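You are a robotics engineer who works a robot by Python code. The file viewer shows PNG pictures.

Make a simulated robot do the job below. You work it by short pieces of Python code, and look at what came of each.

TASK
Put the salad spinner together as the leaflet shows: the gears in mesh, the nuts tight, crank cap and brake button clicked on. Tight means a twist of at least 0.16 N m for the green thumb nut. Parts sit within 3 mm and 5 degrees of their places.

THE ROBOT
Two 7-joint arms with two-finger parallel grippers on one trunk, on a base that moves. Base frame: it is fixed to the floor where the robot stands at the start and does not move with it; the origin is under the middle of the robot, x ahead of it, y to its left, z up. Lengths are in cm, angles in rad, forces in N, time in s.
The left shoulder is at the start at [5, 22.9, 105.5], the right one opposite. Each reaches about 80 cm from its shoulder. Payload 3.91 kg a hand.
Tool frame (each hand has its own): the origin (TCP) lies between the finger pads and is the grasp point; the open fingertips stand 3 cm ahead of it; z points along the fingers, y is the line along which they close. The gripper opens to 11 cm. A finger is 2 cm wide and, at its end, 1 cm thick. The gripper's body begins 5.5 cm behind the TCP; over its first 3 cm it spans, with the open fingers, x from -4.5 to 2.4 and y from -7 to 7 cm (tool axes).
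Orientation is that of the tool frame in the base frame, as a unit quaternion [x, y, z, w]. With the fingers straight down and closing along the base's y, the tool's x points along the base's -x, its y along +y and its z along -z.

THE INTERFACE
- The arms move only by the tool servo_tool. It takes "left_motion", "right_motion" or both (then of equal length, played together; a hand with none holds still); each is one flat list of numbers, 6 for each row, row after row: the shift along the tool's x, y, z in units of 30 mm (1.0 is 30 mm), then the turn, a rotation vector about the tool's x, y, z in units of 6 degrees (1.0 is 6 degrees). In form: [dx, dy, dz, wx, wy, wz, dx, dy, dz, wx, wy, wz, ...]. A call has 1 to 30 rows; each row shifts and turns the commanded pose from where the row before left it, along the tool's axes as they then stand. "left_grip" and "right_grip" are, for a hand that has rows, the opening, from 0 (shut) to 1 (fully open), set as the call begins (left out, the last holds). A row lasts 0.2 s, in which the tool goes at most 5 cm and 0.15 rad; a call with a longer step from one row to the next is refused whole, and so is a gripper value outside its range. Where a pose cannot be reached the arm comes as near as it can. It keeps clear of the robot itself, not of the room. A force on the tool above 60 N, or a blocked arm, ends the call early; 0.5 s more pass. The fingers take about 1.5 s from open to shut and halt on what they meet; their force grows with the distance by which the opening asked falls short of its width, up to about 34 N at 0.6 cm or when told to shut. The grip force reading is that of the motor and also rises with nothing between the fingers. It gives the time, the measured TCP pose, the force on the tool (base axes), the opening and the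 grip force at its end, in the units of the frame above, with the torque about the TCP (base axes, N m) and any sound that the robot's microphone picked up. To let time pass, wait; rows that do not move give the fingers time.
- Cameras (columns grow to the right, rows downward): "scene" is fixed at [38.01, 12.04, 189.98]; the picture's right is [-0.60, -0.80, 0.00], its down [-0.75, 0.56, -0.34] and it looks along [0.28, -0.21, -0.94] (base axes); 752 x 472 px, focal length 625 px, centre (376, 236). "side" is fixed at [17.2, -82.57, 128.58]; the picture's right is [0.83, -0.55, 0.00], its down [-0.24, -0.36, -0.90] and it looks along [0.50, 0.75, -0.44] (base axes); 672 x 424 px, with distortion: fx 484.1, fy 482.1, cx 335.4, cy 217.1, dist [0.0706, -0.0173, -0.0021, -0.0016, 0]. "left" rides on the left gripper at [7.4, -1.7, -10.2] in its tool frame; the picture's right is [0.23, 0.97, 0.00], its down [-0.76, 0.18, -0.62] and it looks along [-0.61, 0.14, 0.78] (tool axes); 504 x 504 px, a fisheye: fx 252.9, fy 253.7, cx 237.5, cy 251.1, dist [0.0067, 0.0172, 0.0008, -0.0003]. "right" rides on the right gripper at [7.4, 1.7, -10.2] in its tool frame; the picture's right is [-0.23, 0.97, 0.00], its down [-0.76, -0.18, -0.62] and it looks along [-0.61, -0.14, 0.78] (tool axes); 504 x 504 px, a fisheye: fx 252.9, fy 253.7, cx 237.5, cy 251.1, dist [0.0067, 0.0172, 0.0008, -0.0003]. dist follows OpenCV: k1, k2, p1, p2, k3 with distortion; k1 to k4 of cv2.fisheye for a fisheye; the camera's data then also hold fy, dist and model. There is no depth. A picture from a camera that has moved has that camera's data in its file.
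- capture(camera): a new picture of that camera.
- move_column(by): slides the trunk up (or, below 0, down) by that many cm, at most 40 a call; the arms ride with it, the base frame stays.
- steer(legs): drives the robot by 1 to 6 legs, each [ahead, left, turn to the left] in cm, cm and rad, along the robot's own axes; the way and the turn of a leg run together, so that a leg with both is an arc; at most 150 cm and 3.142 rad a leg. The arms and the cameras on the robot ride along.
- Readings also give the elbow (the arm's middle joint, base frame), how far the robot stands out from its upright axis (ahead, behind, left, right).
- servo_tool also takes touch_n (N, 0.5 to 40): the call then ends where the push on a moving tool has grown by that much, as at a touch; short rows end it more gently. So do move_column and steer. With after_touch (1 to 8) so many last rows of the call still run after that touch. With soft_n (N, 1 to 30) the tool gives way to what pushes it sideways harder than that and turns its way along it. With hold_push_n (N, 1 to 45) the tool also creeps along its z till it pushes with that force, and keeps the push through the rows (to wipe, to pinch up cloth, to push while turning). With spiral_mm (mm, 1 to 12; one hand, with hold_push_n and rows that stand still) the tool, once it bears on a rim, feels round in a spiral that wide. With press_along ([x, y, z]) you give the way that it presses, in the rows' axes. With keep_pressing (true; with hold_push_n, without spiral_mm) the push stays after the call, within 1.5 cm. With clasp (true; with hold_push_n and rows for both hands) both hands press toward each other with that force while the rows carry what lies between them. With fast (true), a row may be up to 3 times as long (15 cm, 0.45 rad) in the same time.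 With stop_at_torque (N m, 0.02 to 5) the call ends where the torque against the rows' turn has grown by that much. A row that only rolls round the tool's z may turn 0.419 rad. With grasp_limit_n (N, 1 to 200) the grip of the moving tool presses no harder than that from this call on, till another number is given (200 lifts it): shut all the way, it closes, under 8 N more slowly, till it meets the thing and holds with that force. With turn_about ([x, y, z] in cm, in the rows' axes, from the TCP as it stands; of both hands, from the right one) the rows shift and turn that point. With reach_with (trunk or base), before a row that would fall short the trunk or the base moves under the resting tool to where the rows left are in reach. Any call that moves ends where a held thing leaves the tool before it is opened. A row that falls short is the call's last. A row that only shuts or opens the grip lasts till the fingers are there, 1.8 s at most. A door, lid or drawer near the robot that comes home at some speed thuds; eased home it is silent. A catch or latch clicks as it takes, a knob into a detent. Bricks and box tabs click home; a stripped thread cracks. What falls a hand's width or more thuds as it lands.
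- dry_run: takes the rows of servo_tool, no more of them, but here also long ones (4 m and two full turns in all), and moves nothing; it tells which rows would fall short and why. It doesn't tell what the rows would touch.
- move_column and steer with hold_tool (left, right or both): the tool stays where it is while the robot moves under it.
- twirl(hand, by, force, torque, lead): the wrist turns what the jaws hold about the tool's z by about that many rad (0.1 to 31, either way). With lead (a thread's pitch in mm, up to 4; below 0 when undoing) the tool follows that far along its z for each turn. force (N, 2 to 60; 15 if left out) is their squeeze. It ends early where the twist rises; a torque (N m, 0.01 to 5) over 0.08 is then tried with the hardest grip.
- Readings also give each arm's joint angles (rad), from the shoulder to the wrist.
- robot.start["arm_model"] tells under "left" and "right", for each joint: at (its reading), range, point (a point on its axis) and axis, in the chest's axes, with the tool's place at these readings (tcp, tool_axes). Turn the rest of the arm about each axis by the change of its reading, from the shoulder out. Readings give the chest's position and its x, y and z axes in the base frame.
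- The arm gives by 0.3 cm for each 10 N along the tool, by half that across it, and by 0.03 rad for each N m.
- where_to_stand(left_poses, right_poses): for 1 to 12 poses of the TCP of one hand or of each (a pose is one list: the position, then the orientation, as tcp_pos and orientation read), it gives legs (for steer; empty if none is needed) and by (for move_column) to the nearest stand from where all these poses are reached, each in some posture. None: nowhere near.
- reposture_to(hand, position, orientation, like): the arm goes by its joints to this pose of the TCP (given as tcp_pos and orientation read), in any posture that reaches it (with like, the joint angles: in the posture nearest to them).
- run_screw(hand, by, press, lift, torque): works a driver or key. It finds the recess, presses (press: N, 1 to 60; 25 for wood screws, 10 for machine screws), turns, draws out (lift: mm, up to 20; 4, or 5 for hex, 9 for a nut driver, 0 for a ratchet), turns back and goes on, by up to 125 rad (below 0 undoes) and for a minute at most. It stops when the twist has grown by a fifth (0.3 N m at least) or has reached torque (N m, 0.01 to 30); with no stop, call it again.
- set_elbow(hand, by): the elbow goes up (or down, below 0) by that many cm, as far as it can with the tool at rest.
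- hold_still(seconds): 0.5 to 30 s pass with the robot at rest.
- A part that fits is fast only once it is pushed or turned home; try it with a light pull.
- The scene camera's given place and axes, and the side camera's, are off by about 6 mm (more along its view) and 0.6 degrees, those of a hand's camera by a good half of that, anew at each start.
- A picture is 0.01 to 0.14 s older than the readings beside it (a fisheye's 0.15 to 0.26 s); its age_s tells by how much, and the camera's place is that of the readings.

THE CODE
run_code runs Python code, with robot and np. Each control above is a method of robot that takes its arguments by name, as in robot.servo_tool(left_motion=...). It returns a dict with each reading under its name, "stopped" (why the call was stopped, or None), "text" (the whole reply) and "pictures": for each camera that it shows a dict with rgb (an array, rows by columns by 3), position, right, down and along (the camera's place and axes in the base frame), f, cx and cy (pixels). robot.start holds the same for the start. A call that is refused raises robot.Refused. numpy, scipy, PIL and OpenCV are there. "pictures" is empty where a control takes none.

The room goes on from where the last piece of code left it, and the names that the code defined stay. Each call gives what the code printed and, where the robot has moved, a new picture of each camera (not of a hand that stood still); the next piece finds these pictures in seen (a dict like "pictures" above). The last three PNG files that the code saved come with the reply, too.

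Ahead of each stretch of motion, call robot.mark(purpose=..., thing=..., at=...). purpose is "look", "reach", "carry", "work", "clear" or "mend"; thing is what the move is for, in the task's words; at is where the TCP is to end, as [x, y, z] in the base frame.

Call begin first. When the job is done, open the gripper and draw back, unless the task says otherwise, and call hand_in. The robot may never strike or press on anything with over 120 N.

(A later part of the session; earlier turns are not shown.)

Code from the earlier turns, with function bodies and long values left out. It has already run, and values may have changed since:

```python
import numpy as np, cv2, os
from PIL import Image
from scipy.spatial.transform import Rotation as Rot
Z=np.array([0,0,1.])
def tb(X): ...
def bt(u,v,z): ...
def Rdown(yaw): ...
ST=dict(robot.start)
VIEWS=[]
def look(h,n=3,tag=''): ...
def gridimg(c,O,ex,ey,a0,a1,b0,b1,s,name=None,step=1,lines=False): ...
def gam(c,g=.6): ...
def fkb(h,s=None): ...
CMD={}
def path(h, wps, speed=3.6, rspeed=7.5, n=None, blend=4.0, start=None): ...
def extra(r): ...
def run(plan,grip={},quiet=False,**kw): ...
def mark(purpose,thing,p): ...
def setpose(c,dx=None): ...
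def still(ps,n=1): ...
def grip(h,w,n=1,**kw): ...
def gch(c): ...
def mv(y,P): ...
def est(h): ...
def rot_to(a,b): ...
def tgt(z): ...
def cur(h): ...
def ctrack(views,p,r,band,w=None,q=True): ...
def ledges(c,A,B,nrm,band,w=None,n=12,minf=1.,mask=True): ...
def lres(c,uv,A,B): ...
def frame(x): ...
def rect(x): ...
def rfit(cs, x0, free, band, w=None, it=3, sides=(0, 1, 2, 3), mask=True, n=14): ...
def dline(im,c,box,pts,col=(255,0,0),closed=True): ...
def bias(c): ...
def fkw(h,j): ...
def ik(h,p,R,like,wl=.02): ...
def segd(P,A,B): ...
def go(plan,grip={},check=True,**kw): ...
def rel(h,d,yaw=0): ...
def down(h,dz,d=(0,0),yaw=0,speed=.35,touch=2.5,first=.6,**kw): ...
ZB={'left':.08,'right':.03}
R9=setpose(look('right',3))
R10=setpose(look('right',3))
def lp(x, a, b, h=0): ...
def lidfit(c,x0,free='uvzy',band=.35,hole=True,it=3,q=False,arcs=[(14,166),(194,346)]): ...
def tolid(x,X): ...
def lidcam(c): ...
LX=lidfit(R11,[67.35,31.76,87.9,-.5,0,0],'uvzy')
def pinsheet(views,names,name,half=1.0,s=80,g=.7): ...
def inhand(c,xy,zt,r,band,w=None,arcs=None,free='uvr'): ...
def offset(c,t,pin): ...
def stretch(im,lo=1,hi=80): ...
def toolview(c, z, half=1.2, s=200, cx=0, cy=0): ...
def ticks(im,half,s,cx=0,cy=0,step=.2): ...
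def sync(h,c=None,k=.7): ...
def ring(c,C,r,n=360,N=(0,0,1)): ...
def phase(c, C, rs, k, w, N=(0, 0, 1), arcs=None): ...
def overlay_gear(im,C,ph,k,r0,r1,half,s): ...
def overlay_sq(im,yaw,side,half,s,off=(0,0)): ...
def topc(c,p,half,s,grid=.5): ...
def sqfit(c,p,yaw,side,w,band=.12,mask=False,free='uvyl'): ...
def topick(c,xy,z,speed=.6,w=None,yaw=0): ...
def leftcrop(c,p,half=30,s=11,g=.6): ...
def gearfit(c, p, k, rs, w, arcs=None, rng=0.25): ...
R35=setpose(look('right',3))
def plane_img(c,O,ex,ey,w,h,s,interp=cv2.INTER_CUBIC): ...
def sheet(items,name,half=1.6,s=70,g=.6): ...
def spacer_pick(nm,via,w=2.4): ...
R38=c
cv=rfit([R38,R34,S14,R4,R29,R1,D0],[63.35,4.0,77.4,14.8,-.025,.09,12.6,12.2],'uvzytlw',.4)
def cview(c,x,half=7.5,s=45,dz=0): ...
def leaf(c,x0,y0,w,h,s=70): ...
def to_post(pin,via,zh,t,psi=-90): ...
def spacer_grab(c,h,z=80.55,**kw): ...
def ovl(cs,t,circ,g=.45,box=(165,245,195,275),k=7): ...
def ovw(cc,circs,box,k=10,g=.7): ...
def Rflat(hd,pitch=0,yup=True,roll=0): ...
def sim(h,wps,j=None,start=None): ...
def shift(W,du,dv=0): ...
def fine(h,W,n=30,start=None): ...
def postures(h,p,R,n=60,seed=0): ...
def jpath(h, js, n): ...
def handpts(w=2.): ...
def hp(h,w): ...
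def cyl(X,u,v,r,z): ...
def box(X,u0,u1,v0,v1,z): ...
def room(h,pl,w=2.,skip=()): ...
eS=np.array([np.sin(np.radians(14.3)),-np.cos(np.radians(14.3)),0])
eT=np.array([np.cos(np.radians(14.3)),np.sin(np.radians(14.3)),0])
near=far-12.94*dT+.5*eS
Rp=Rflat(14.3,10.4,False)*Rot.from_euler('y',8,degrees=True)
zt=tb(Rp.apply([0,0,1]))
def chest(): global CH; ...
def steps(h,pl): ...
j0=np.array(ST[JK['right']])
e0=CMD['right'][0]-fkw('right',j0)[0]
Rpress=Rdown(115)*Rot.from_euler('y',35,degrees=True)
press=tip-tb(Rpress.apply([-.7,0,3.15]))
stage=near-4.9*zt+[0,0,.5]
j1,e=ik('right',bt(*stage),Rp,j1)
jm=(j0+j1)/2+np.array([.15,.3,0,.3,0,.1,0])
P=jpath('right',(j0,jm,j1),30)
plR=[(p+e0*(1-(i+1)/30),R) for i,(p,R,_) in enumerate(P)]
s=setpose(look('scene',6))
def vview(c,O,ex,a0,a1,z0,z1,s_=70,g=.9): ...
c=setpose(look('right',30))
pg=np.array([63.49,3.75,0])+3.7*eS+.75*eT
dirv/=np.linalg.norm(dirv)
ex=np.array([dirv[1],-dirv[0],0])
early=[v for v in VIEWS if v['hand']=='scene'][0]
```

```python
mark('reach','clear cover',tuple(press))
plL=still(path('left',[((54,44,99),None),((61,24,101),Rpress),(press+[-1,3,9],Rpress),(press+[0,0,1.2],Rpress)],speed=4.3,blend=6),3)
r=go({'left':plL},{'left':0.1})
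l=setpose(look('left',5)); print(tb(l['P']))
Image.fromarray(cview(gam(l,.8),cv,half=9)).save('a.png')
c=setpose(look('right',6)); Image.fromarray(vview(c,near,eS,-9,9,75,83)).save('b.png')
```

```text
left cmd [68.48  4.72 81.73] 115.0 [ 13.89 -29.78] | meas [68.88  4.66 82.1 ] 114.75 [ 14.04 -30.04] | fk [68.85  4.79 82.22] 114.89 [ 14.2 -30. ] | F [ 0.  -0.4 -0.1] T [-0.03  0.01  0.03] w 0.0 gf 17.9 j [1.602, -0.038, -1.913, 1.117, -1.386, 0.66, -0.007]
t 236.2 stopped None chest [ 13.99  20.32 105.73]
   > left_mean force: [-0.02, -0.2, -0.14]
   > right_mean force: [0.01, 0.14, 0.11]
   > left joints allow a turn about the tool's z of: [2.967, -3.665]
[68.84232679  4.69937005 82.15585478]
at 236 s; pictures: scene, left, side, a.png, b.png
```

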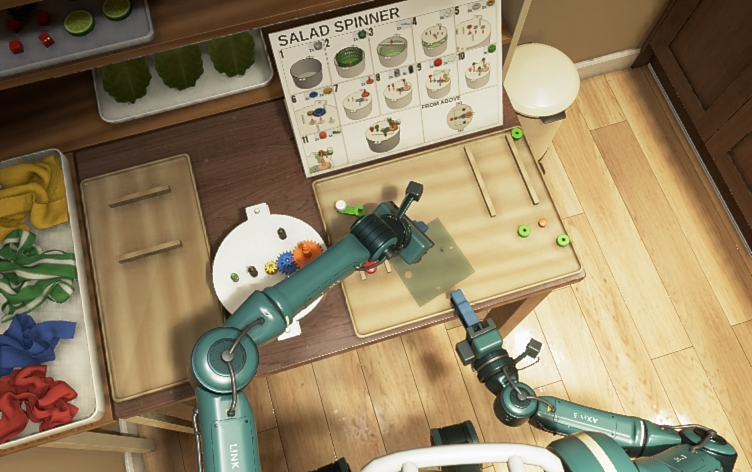

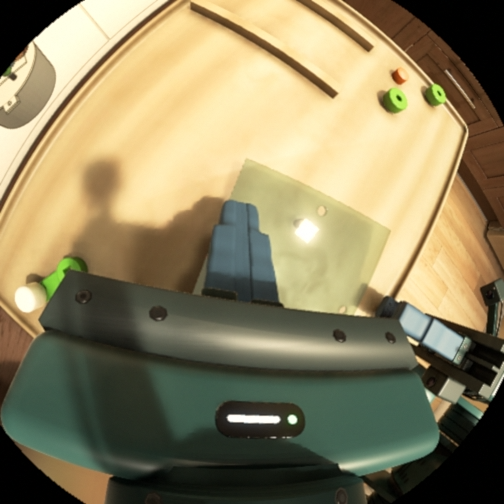

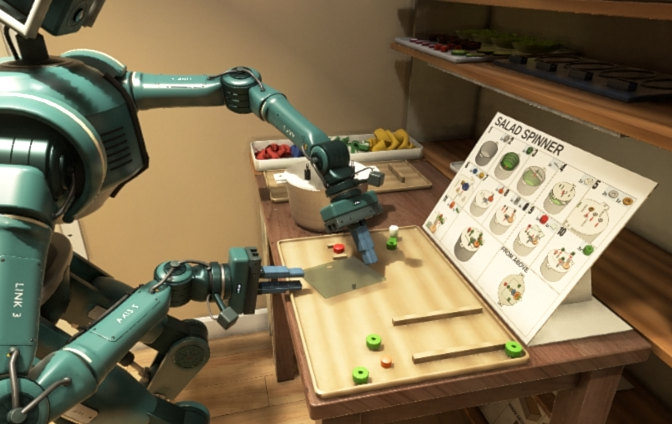

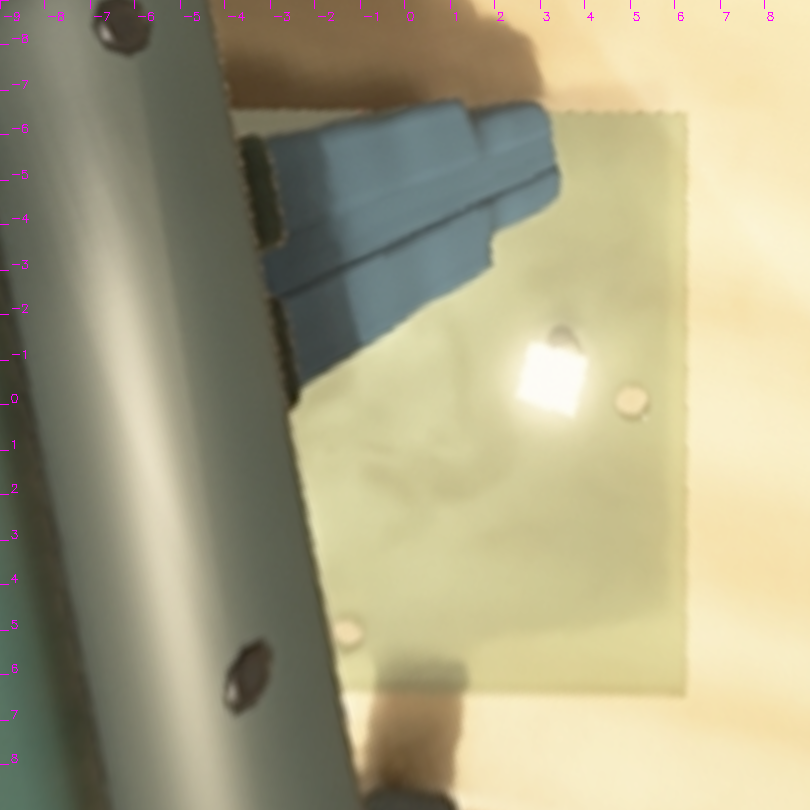

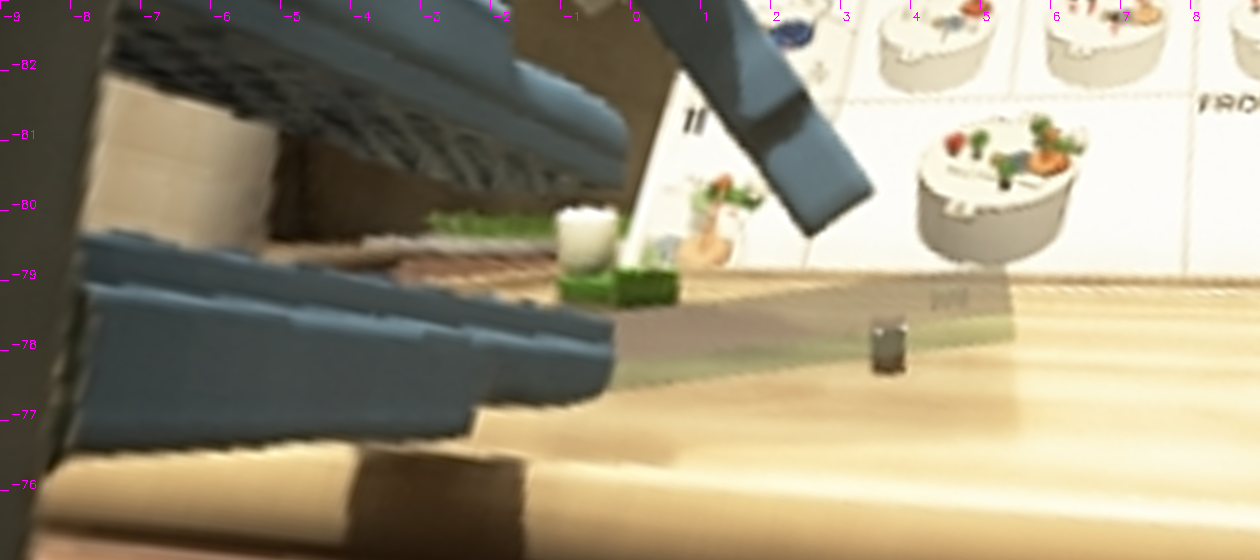

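```python
sync('left',l,1.); mark('work','clear cover',tuple(press-[0,0,.7]))
p,R=rel('left',(-.35,0,0))
r=run({'left':path('left',[(p-[0,0,1.0],R),(p-[0,0,2.7],R)],speed=.3,blend=.4)},touch_n=2.5)
c=setpose(look('right',6)); Image.fromarray(vview(c,near,eS,-9,9,75,83)).save('b.png')
l=setpose(look('left',5)); s=setpose(look('scene',5)); sd=setpose(look('side',5))
```

```text
left cmd [68.44  4.67 80.39] 114.91 [ 14.13 -29.93] | meas [68.44  4.67 80.39] 114.91 [ 14.13 -29.93] | fk [68.45  4.79 80.46] 114.95 [ 14.07 -30.02] | F [-0.9  0.4  1.5] T [-0.01 -0.03  0.  ] w 0.0 gf 17.8 j [1.574, -0.042, -1.932, 1.117, -1.408, 0.632, 0.005]
t 238.8 stopped stopped in row 10 (left hand): the force on the tool changed by as much as was asked; the commanded pose now lies on the row's line, as far along as the tool got chest [ 13.98  20.32 105.73]
   > left joints allow a turn about the tool's z of: [2.967, -3.665]
   > stopped in row 10 (left hand): the force on the tool changed by as much as was asked; the commanded pose now lies on the row's line, as far along as the tool got
at 239 s; pictures: scene, left, side, b.png
```

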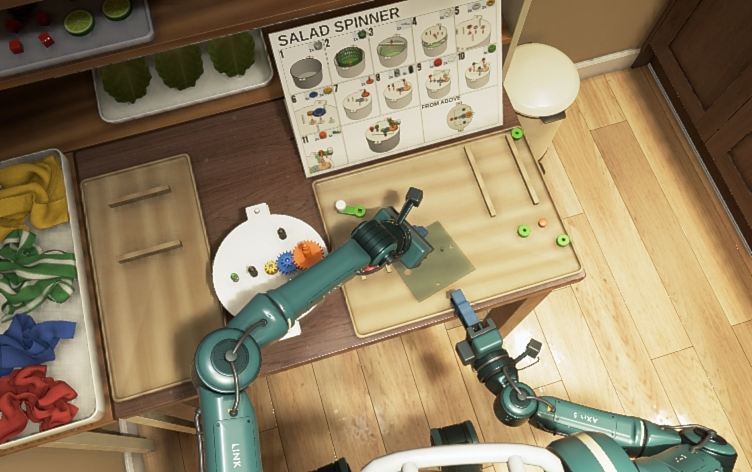

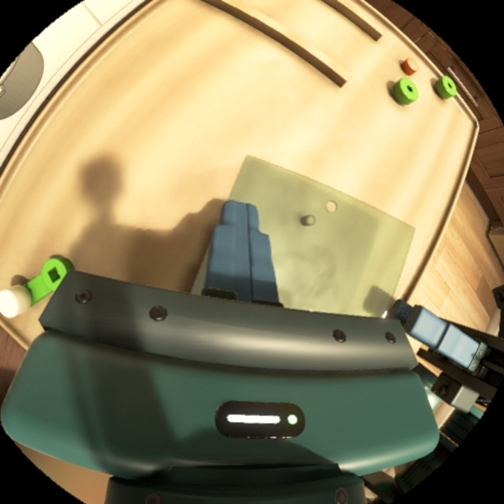

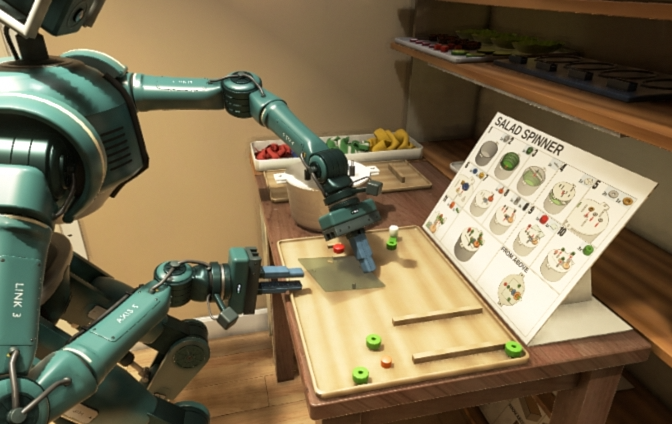

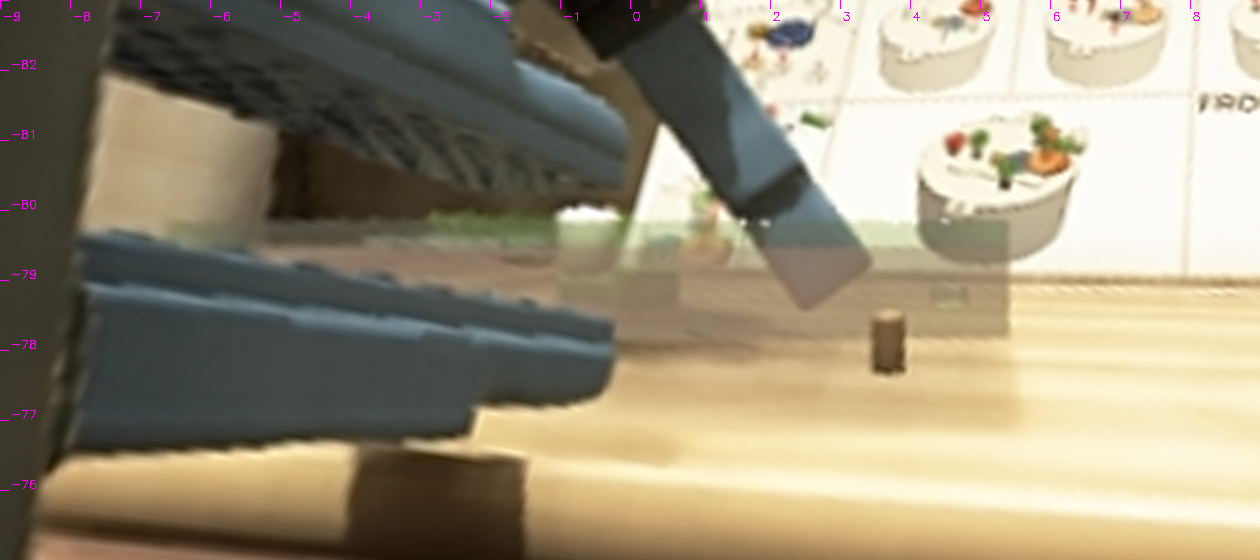

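```python
x0=np.array([63.7,3.75,78.25,14.3,.23*.969,.23*.247,cv[6],cv[7]]); print(tb(rect(x0)) if False else '')
Image.fromarray(np.hstack([cview(gam(cc,.8),x0,half=8,s=40) for cc in (l,s)])).save('a.png')
```

```text
at 239 s; pictures: a.png
```

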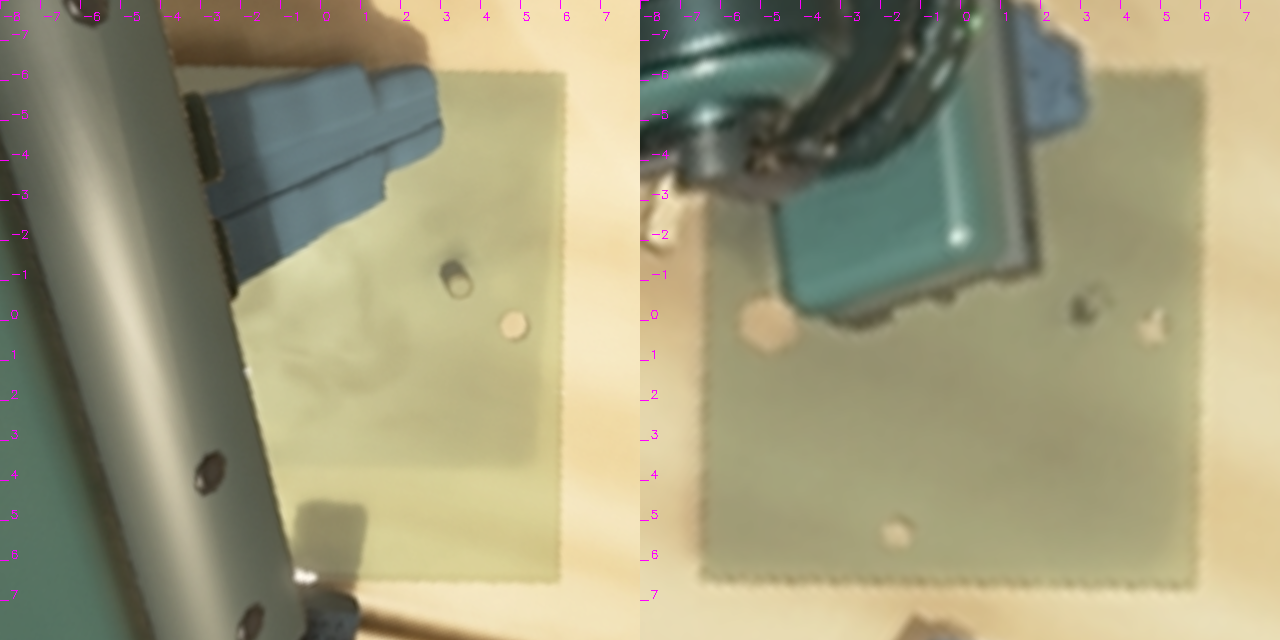

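```python
sync('right',c,1.)
N_=np.array([57.66,1.8,79.63]); Rp=Rflat(14.3,13,False)*Rot.from_euler('y',8,degrees=True); zt=tb(Rp.apply([0,0,1]))
pl=path('right',[(N_-3.9*zt,Rp),(N_-.5*zt,Rp)],speed=.5,rspeed=2,blend=.5); room('right',pl,1.5)
mark('reach','clear cover',tuple(N_-.5*zt))
r=go({'right':still(pl,2)},touch_n=4)
c=setpose(look('right',6)); Image.fromarray(vview(c,N_,eS,-9,9,75,83)).save('b.png')
```

```text
right room {'table': (np.float64(0.9), 12), 'rim': (np.float64(0.8), 0)}
right cmd [57.18  1.75 79.74] 96.5 [55.54  5.93] | meas [57.19  1.7  79.72] 96.45 [55.56  5.97] | fk [57.16  1.85 79.78] 96.49 [55.58  6.03] | F [ 0.2 -0.3 -0.2] T [ 0.01 -0.02 -0.02] w 1.49 gf 0.0 j [0.021, 0.812, -0.744, 2.262, -0.644, -0.897, -0.3]
t 241.9 stopped None chest [ 13.99  20.32 105.73]
   > left_mean force: [0.81, 0.6, 0.74]
   > right_mean force: [-0.1, 0.24, -0.26]
   > right joints allow a turn about the tool's z of: [2.967, -3.142]
at 242 s; pictures: scene, right, side, b.png
```

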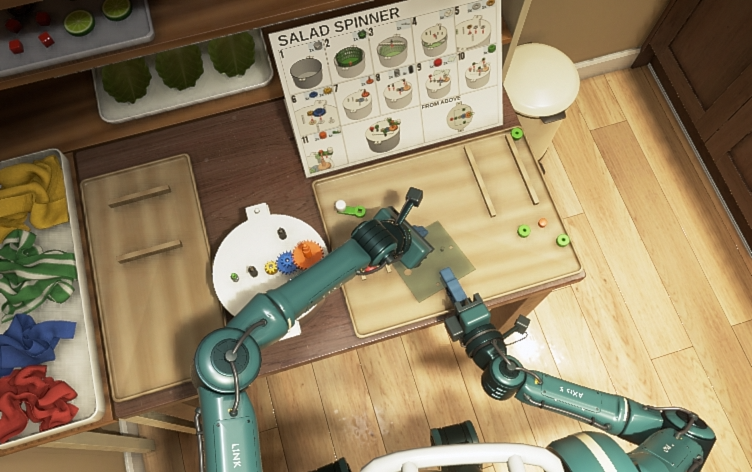

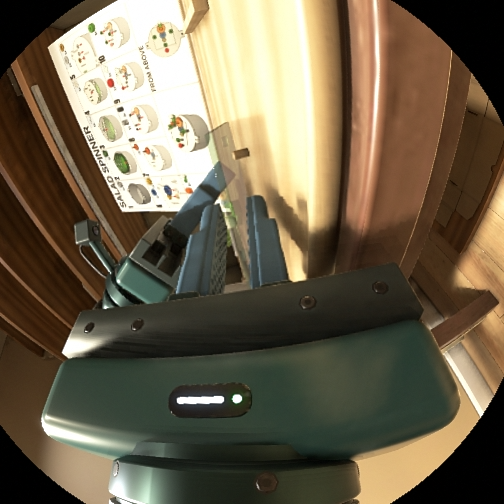

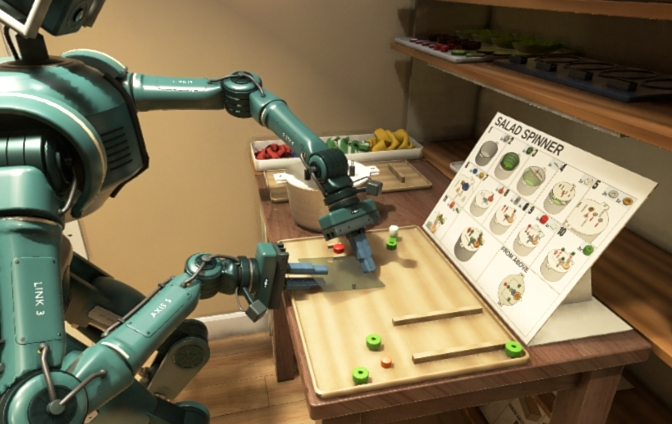

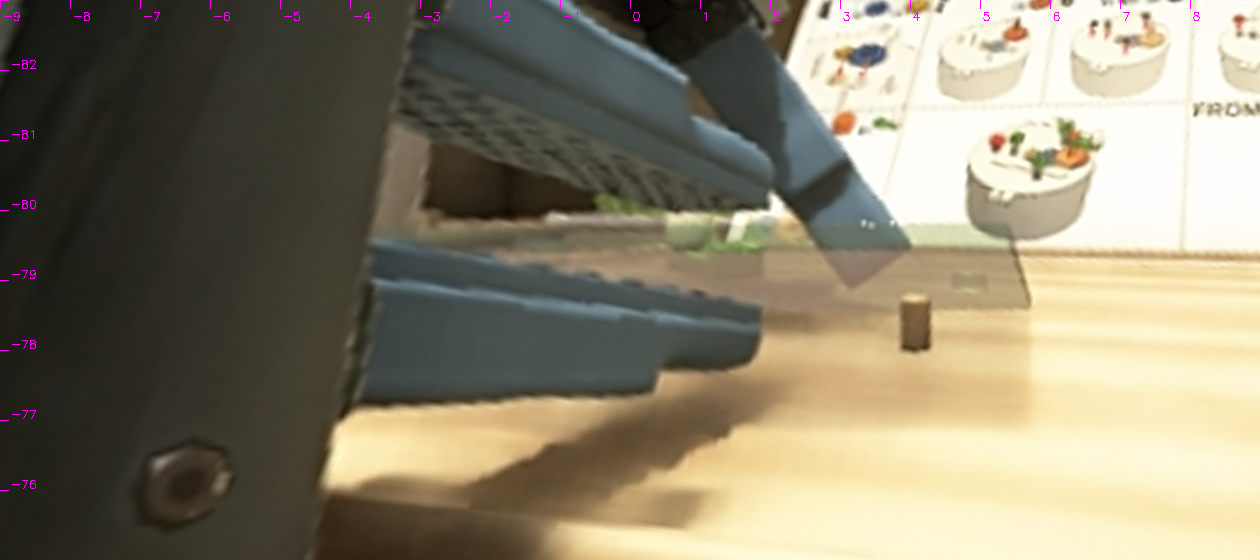

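```python
r=grip('right',0,grasp_limit_n=200)
assert .15<ST['right_grip_width']<.6
mark('reach','red button',(65.75,14.7,80.2))
p=cur('left')
pl=path('left',[(p+[0,.6,3],Rpress),((65.75,14.7,84.5),Rdown(90)),((65.75,14.7,82.8),Rdown(90))],speed=2.5,rspeed=6,blend=3); room('left',pl,3.4)
r=go({'left':still(pl,3)},{'left':3.3})
l=setpose(look('left',6)); sync('left',l)
Image.fromarray(topc(gam(l,.7),(65.75,14.7,77.55),2.5,130)).save('a.png')
```

```text
right cmd [57.18  1.75 79.74] 96.5 [55.54  5.93] | meas [57.19  1.7  79.73] 96.45 [55.56  5.97] | fk [57.16  1.86 79.78] 96.51 [55.58  6.03] | F [ 0.1 -0.3 -0.6] T [-0.09  0.01  0.01] w 0.36 gf 34.3 j [0.021, 0.812, -0.744, 2.262, -0.644, -0.897, -0.302]
t 242.6 stopped None chest [ 13.98  20.33 105.73]
   > left_mean force: [0.44, -0.11, 1.24]
   > right_mean force: [0.36, 0.0, 0.16]
   > right joints allow a turn about the tool's z of: [2.967, -3.142]
left room {'table': (np.float64(1.2), 0), 'bowl': (np.float64(2.4), 11), 'ogear': (np.float64(3.2), 10)}
left cmd [65.75 14.7  82.8 ] 90.0 [0. 0.] | meas [65.87 14.84 82.83] 90.32 [ 0.15 -0.38] | fk [65.81 14.91 82.85] 90.28 [ 0.11 -0.28] | F [-0.  -0.5 -0.3] T [-0.02 -0.01 -0.01] w 3.31 gf 0.0 j [1.703, -0.056, -1.948, 1.061, -1.258, 1.302, -0.51]
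t 245.6 stopped None chest [ 13.99  20.32 105.73]
   > left_mean force: [-0.28, -0.1, -0.72]
   > right_mean force: [0.0, -0.04, -0.14]
   > left joints allow a turn about the tool's z of: [2.443, -3.665]
at 246 s; pictures: scene, right, left, side, a.png
```

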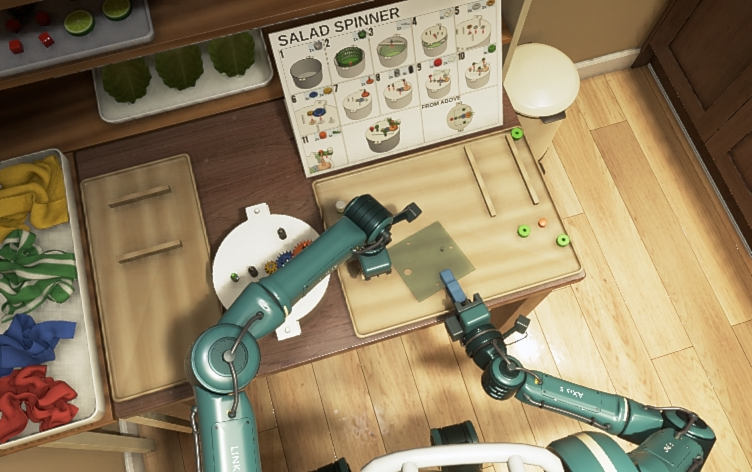

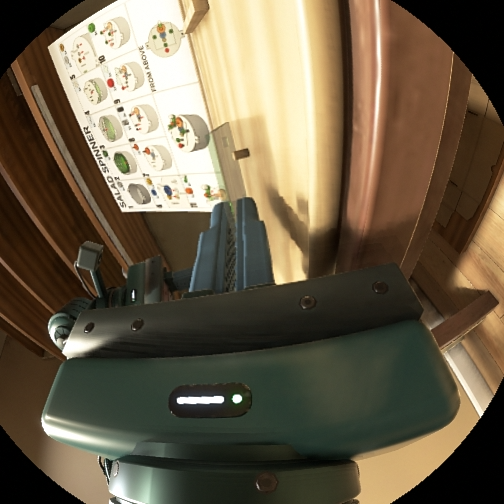

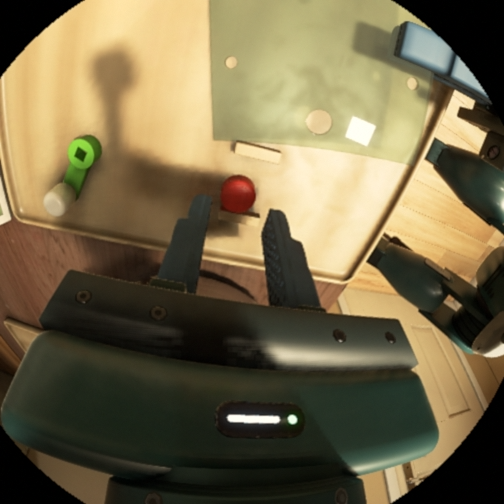

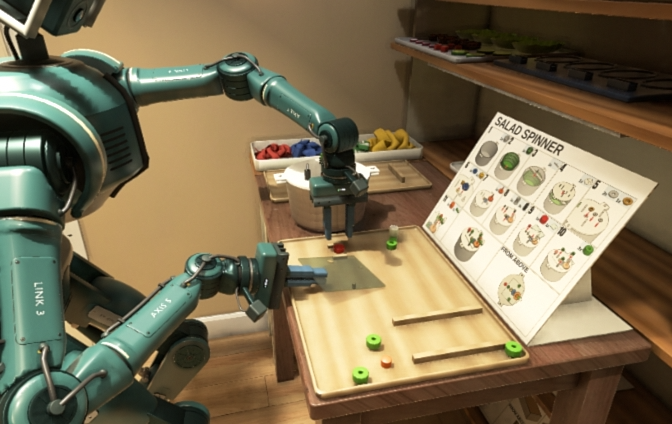

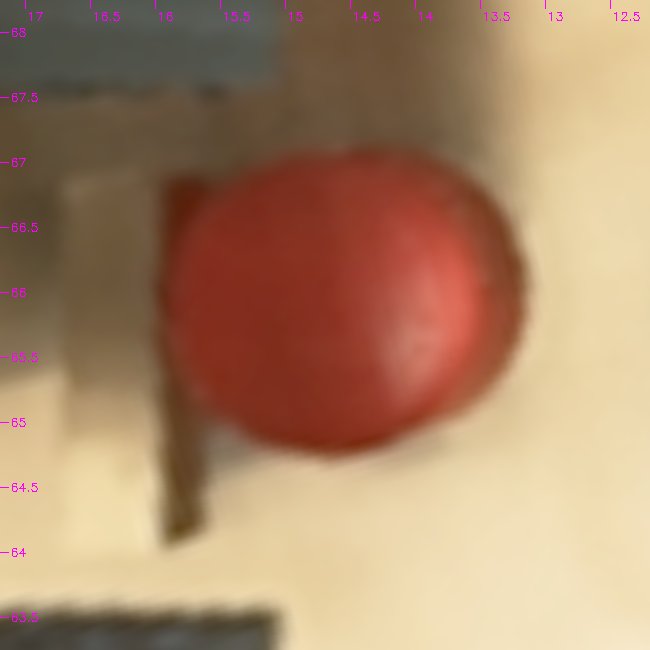

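```python
lB0=l
topick(l,(65.92,14.72),79.95,w=3.2)
r=grip('left',0,grasp_limit_n=28)
l2=setpose(look('left',6)); print(tb(l2['P']))
zb=tb(l2['P'])[2]-76.4; t=np.array([0,0,zb-1.15])
ovl([l2],t,((0,1.17),(1.15,1.17)),g=.7,box=(165,245,200,280),k=11)
```

```text
left cmd [65.88 14.67 79.93] 90.0 [0. 0.] | meas [65.87 14.57 79.92] 90.32 [ 0.15 -0.38] | fk [65.9  14.71 79.97] 90.24 [ 0.14 -0.29] | F [ 0.5  0.2 -0.3] T [0.02 0.01 0.04] w 2.3 gf 26.4 j [1.648, -0.075, -1.97, 1.028, -1.285, 1.264, -0.517]
t 248.2 stopped None chest [ 13.99  20.32 105.73]
   > left_mean force: [0.1, -0.03, 0.08]
   > right_mean force: [0.09, -0.29, 0.52]
   > left joints allow a turn about the tool's z of: [2.443, -3.665]
[65.90239146 14.62885206 79.92158115]
at 248 s; pictures: scene, left, side, a.png
```

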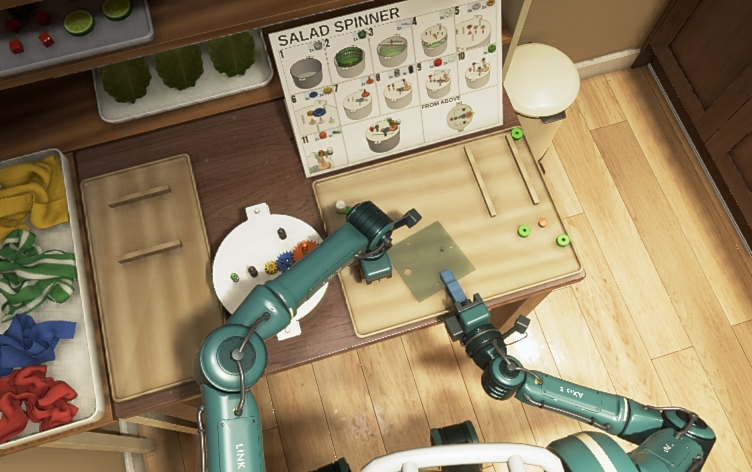

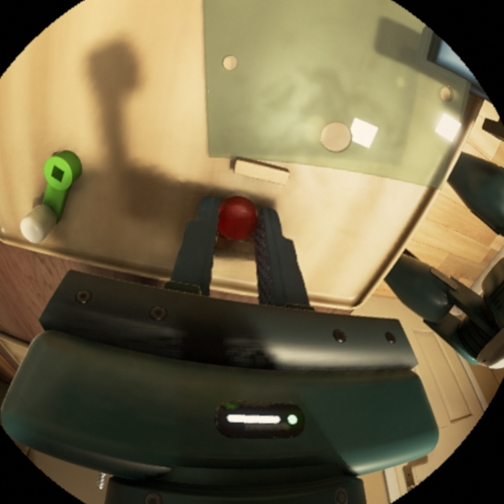

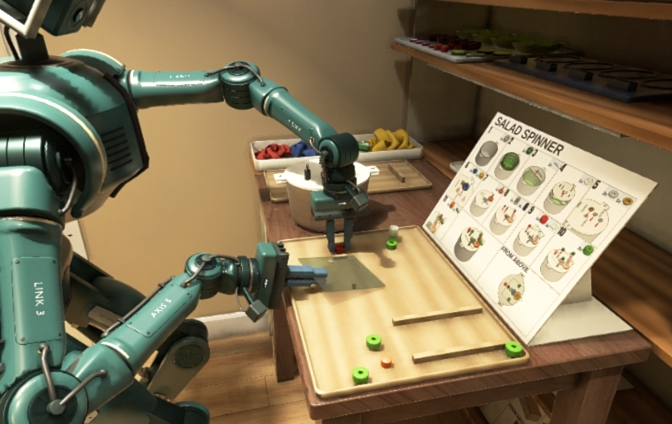

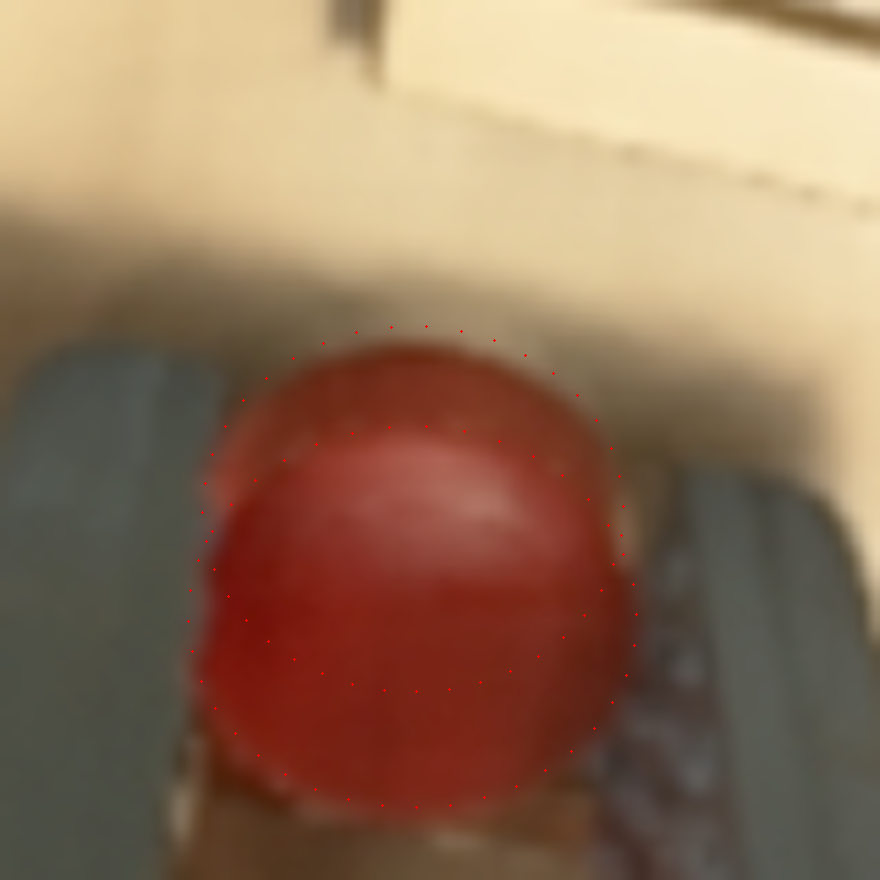

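```python
t=np.array([-.1,-.03,zb-1.15]); tB=t
mark('carry','red button',(67.25,37.8,92.9))
p=cur('left'); A=np.array([67.25,37.72,94.55])
pl=path('left',[(p+[0,0,19],None),((65,27,99.5),None),(A+[0,0,3],None),(A,Rdown(90))],speed=3.9,blend=4); room('left',pl,2.4)
r=go({'left':still(pl,3)})
l=setpose(look('left',6)); lidfit(l,LX,hole=False); d=offset(l,t,'green')
Image.fromarray(np.hstack([ovw(l,[(lp(l['lid'],-6.2,0,h_),r_) for h_,r_ in ((0,.6),(1.6,.6))]+[(l['P']+l['R'].apply(t+[0,0,dz]),1.17) for dz in (0,1.15)],(150,250,195,285),9),
   ovw(l,[(lp(l['lid'],a_,b_,h_),r_) for a_,b_,h_,r_ in ((-3,0,0,.69),(-3,0,2.15,.69),(-3,0,3.65,.3))],(110,210,195,285),9)])).save('a.png')
```

```text
left room {'table': (np.float64(0.8), 0), 'bowl': (np.float64(2.4), 0), 'tabs': (np.float64(4.2), 14), 'shaft': (np.float64(1.7), 8), 'ogear': (np.float64(3.3), 0), 'pL': (np.float64(1.6), 14), 'pN': (np.float64(4.5), 9), 'stem': (np.float64(0.4), 14)}
left cmd [67.25 37.72 94.55] 90.0 [0. 0.] | meas [67.22 37.66 94.42] 90.32 [-0.01 -0.41] | fk [67.21 37.9  94.44] 90.36 [ 0.12 -0.24] | F [ 0.4  0.3 -0.7] T [ 0.02  0.03 -0.04] w 2.26 gf 26.3 j [1.939, 0.565, -1.901, 1.417, -1.244, 1.494, -0.77]
t 251.9 stopped None chest [ 13.99  20.32 105.78]
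   > left_mean force: [0.3, -0.17, 0.12]
   > right_mean force: [0.27, -0.24, 0.12]
   > left joints allow a turn about the tool's z of: [2.269, -4.014]
lid left [67.26  31.937 87.824] yaw -0.45 tilt [0. 0.] med 0.18 81 0 [8, 8, 8, 8]
offset [ 0.076  0.255 -4.208]
at 252 s; pictures: scene, left, side, a.png
```

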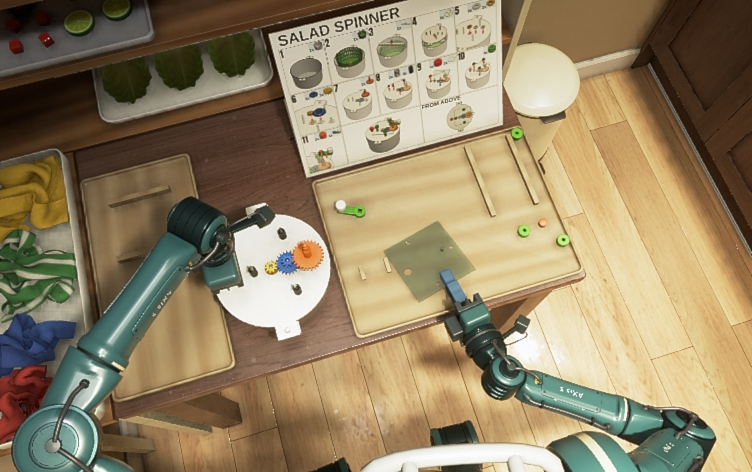

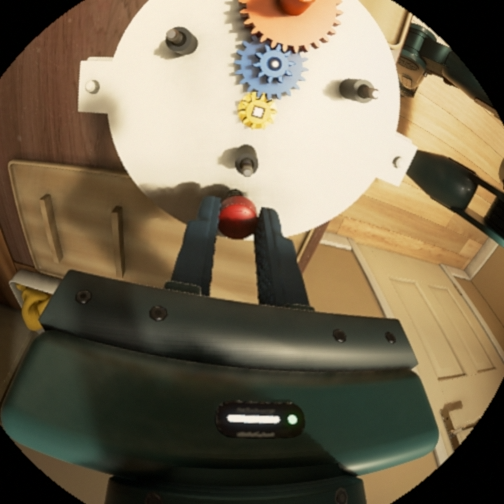

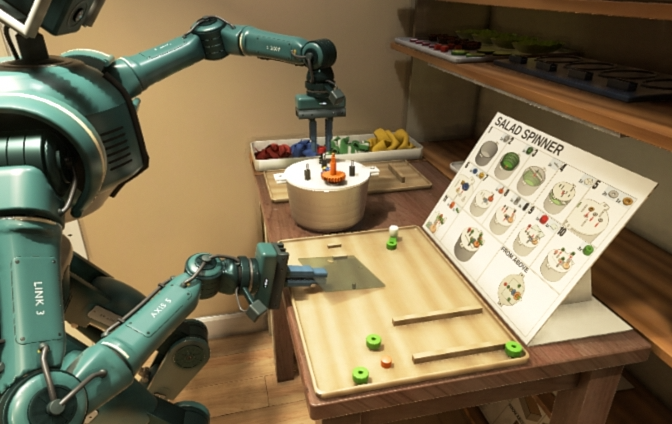

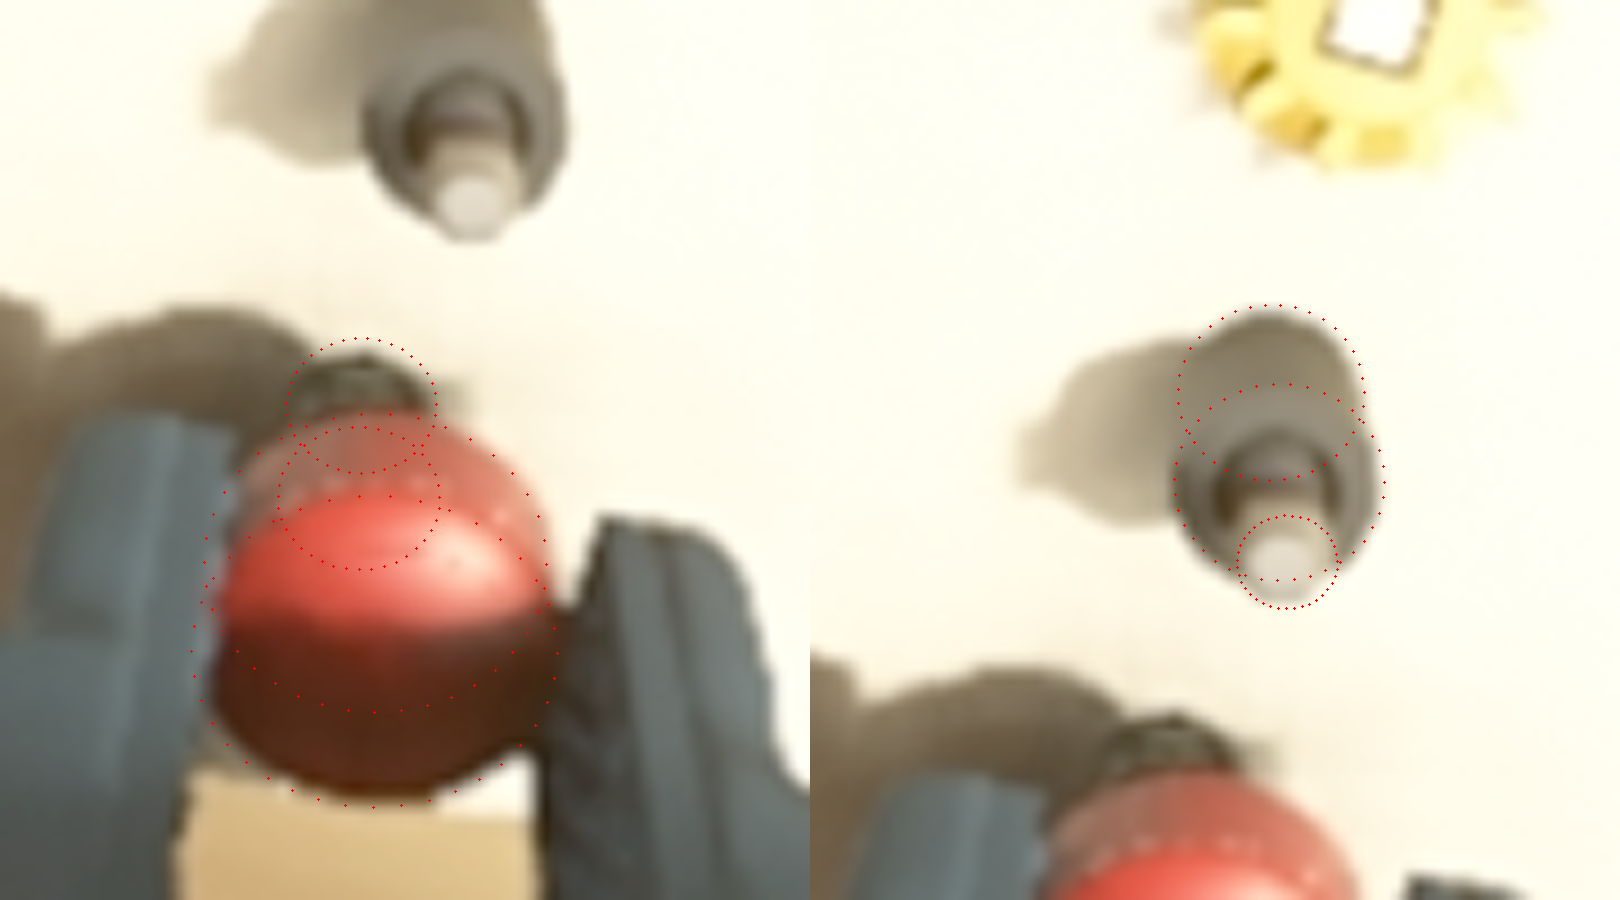

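```python
t=np.array([-.07,0,tB[2]]); d=offset(l,t,'green'); print(ZB)
r=down('left',1.7,(d[0]+.015,d[1]),speed=.2,touch=4,first=.15)
l=setpose(look('left',6)); lidfit(l,LX,hole=False); d=offset(l,t,'green')
sd=setpose(look('side',8)); Image.fromarray(np.clip(gam(sd,.8)['rgb'][130:190,290:370],0,255).astype(np.uint8)).resize((960,720),Image.BICUBIC).save('b.png')
ovl([l],t,((0,1.17),(1.15,1.17)),g=.7,box=(165,245,200,280),k=9)
```

```text
offset [ 0.106  0.285 -4.208]
{'left': 0.08, 'right': 0.03}
left cmd [67.37 38.01 93.11] 90.0 [0. 0.] | meas [67.39 38.04 92.98] 90.32 [-0.01 -0.41] | fk [67.32 38.08 93.08] 90.37 [ 0.09 -0.37] | F [0.8 0.3 0.4] T [ 0.   -0.01 -0.01] w 2.26 gf 26.6 j [1.915, 0.571, -1.906, 1.422, -1.26, 1.471, -0.771]
t 254.8
   > left joints allow a turn about the tool's z of: [2.269, -4.014]
   > heard: snap
   > stopped in row 12 (left hand): the force on the tool changed by as much as was asked; the commanded pose now lies on the row's line, as far along as the tool got
lid left [67.271 31.854 87.784] yaw -0.47 tilt [0. 0.] med 0.17 74 0 [8, 8, 8, 8]
offset [-0.044  0.008 -2.869]
at 255 s; pictures: scene, left, side, b.png, a.png
```

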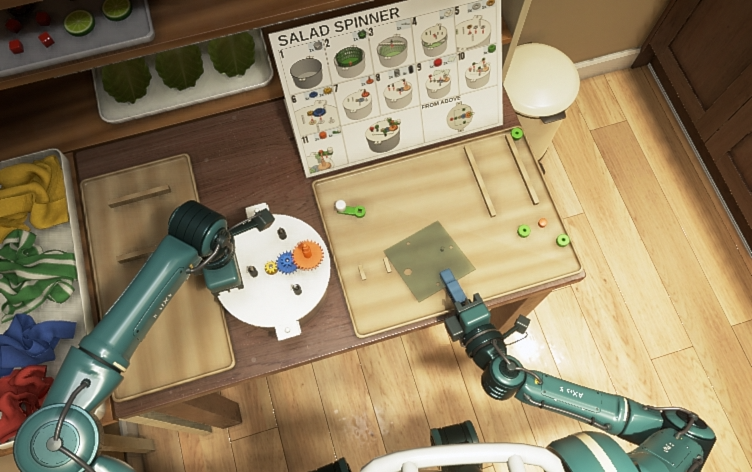

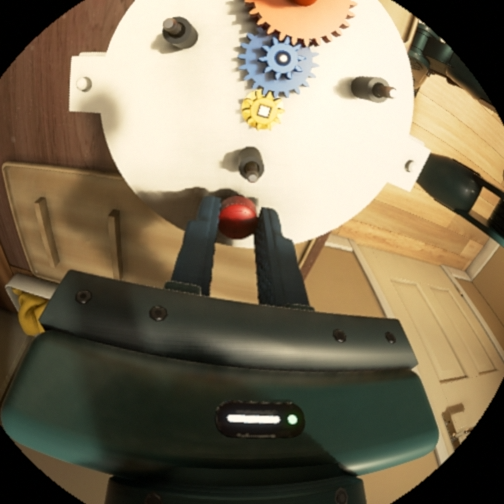

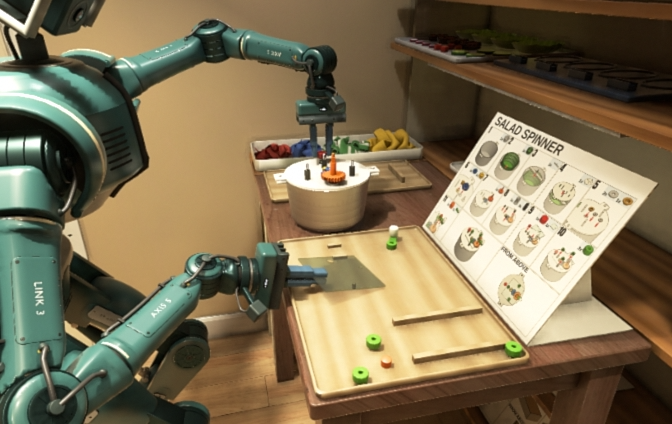

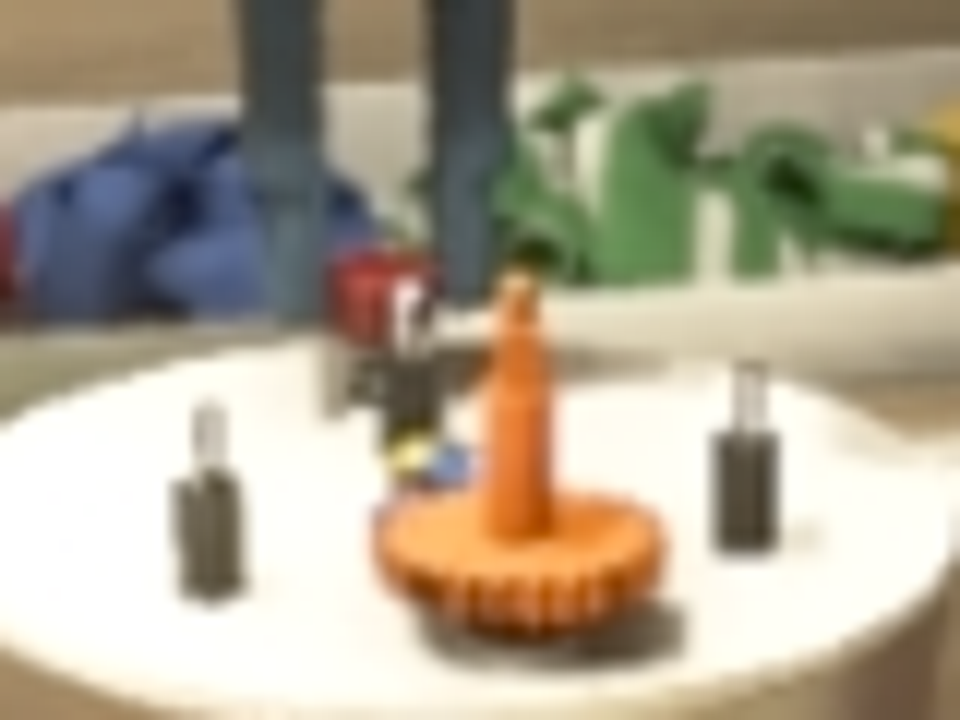

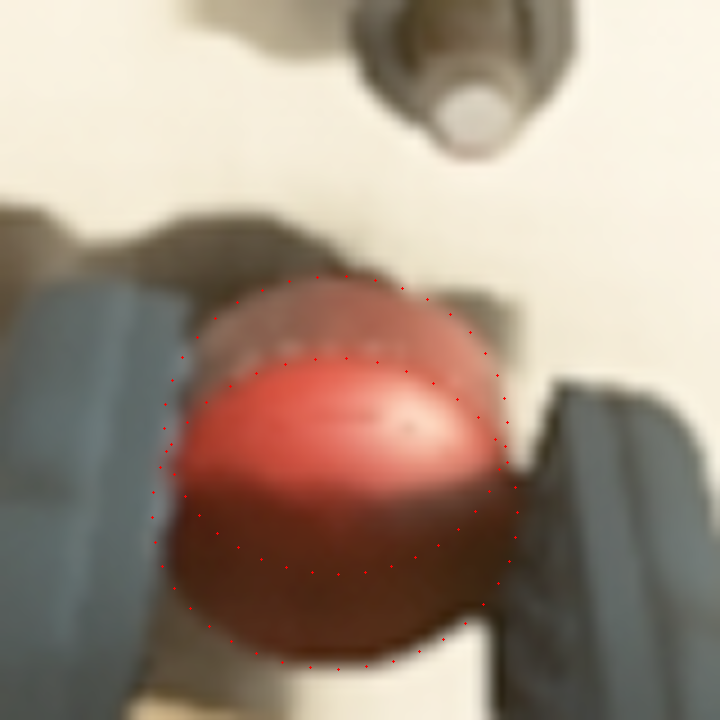

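```python
mark('work','red button',tuple(cur('left')))
p0=cur('left'); R0_=CMD['left'][1]; z0=tb(fkb('left')[0])[2]; lz0=l
r=run({'left':still(path('left',[(p0-[0,0,.35],R0_)],n=3),2)},quiet=True); print('press',r['left_mean force'],tb(fkb('left')[0])[2]-z0); extra(r)
r=run({'left':still(path('left',[(p0+[0,0,.22],R0_)],n=3),4)},quiet=True); print('pull',r['left_mean force'],tb(fkb('left')[0])[2]-z0); extra(r)
l=setpose(look('left',6)); lidfit(l,LX,free='uvzyt',hole=False); offset(l,t,'green'); lidfit(lz0,LX,free='uvzyt',hole=False); offset(lz0,t,'green')
```

```text
press [0.1, 0.68, 6.06] 0.03833900590024086
   > left_mean force: [0.1, 0.68, 6.06]
   > right_mean force: [0.24, -0.38, 0.21]
   > left joints allow a turn about the tool's z of: [2.269, -4.014]
pull [-0.86, -0.86, -2.73] 0.20170128079719518
   > left_mean force: [-0.86, -0.86, -2.73]
   > right_mean force: [-0.04, -0.07, 0.02]
   > left joints allow a turn about the tool's z of: [2.269, -4.014]
lid left [66.923 31.683 87.957] yaw -0.29 tilt [-2.81 -1.95] med 0.17 72 0 [8, 8, 8, 8]
offset [-0.362 -0.138 -2.648]
lid left [67.689 31.654 87.742] yaw -0.73 tilt [ 3.5  -1.72] med 0.15 74 0 [8, 4, 8, 8]
offset [ 0.408 -0.196 -2.731]
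at 257 s; pictures: scene, side
```

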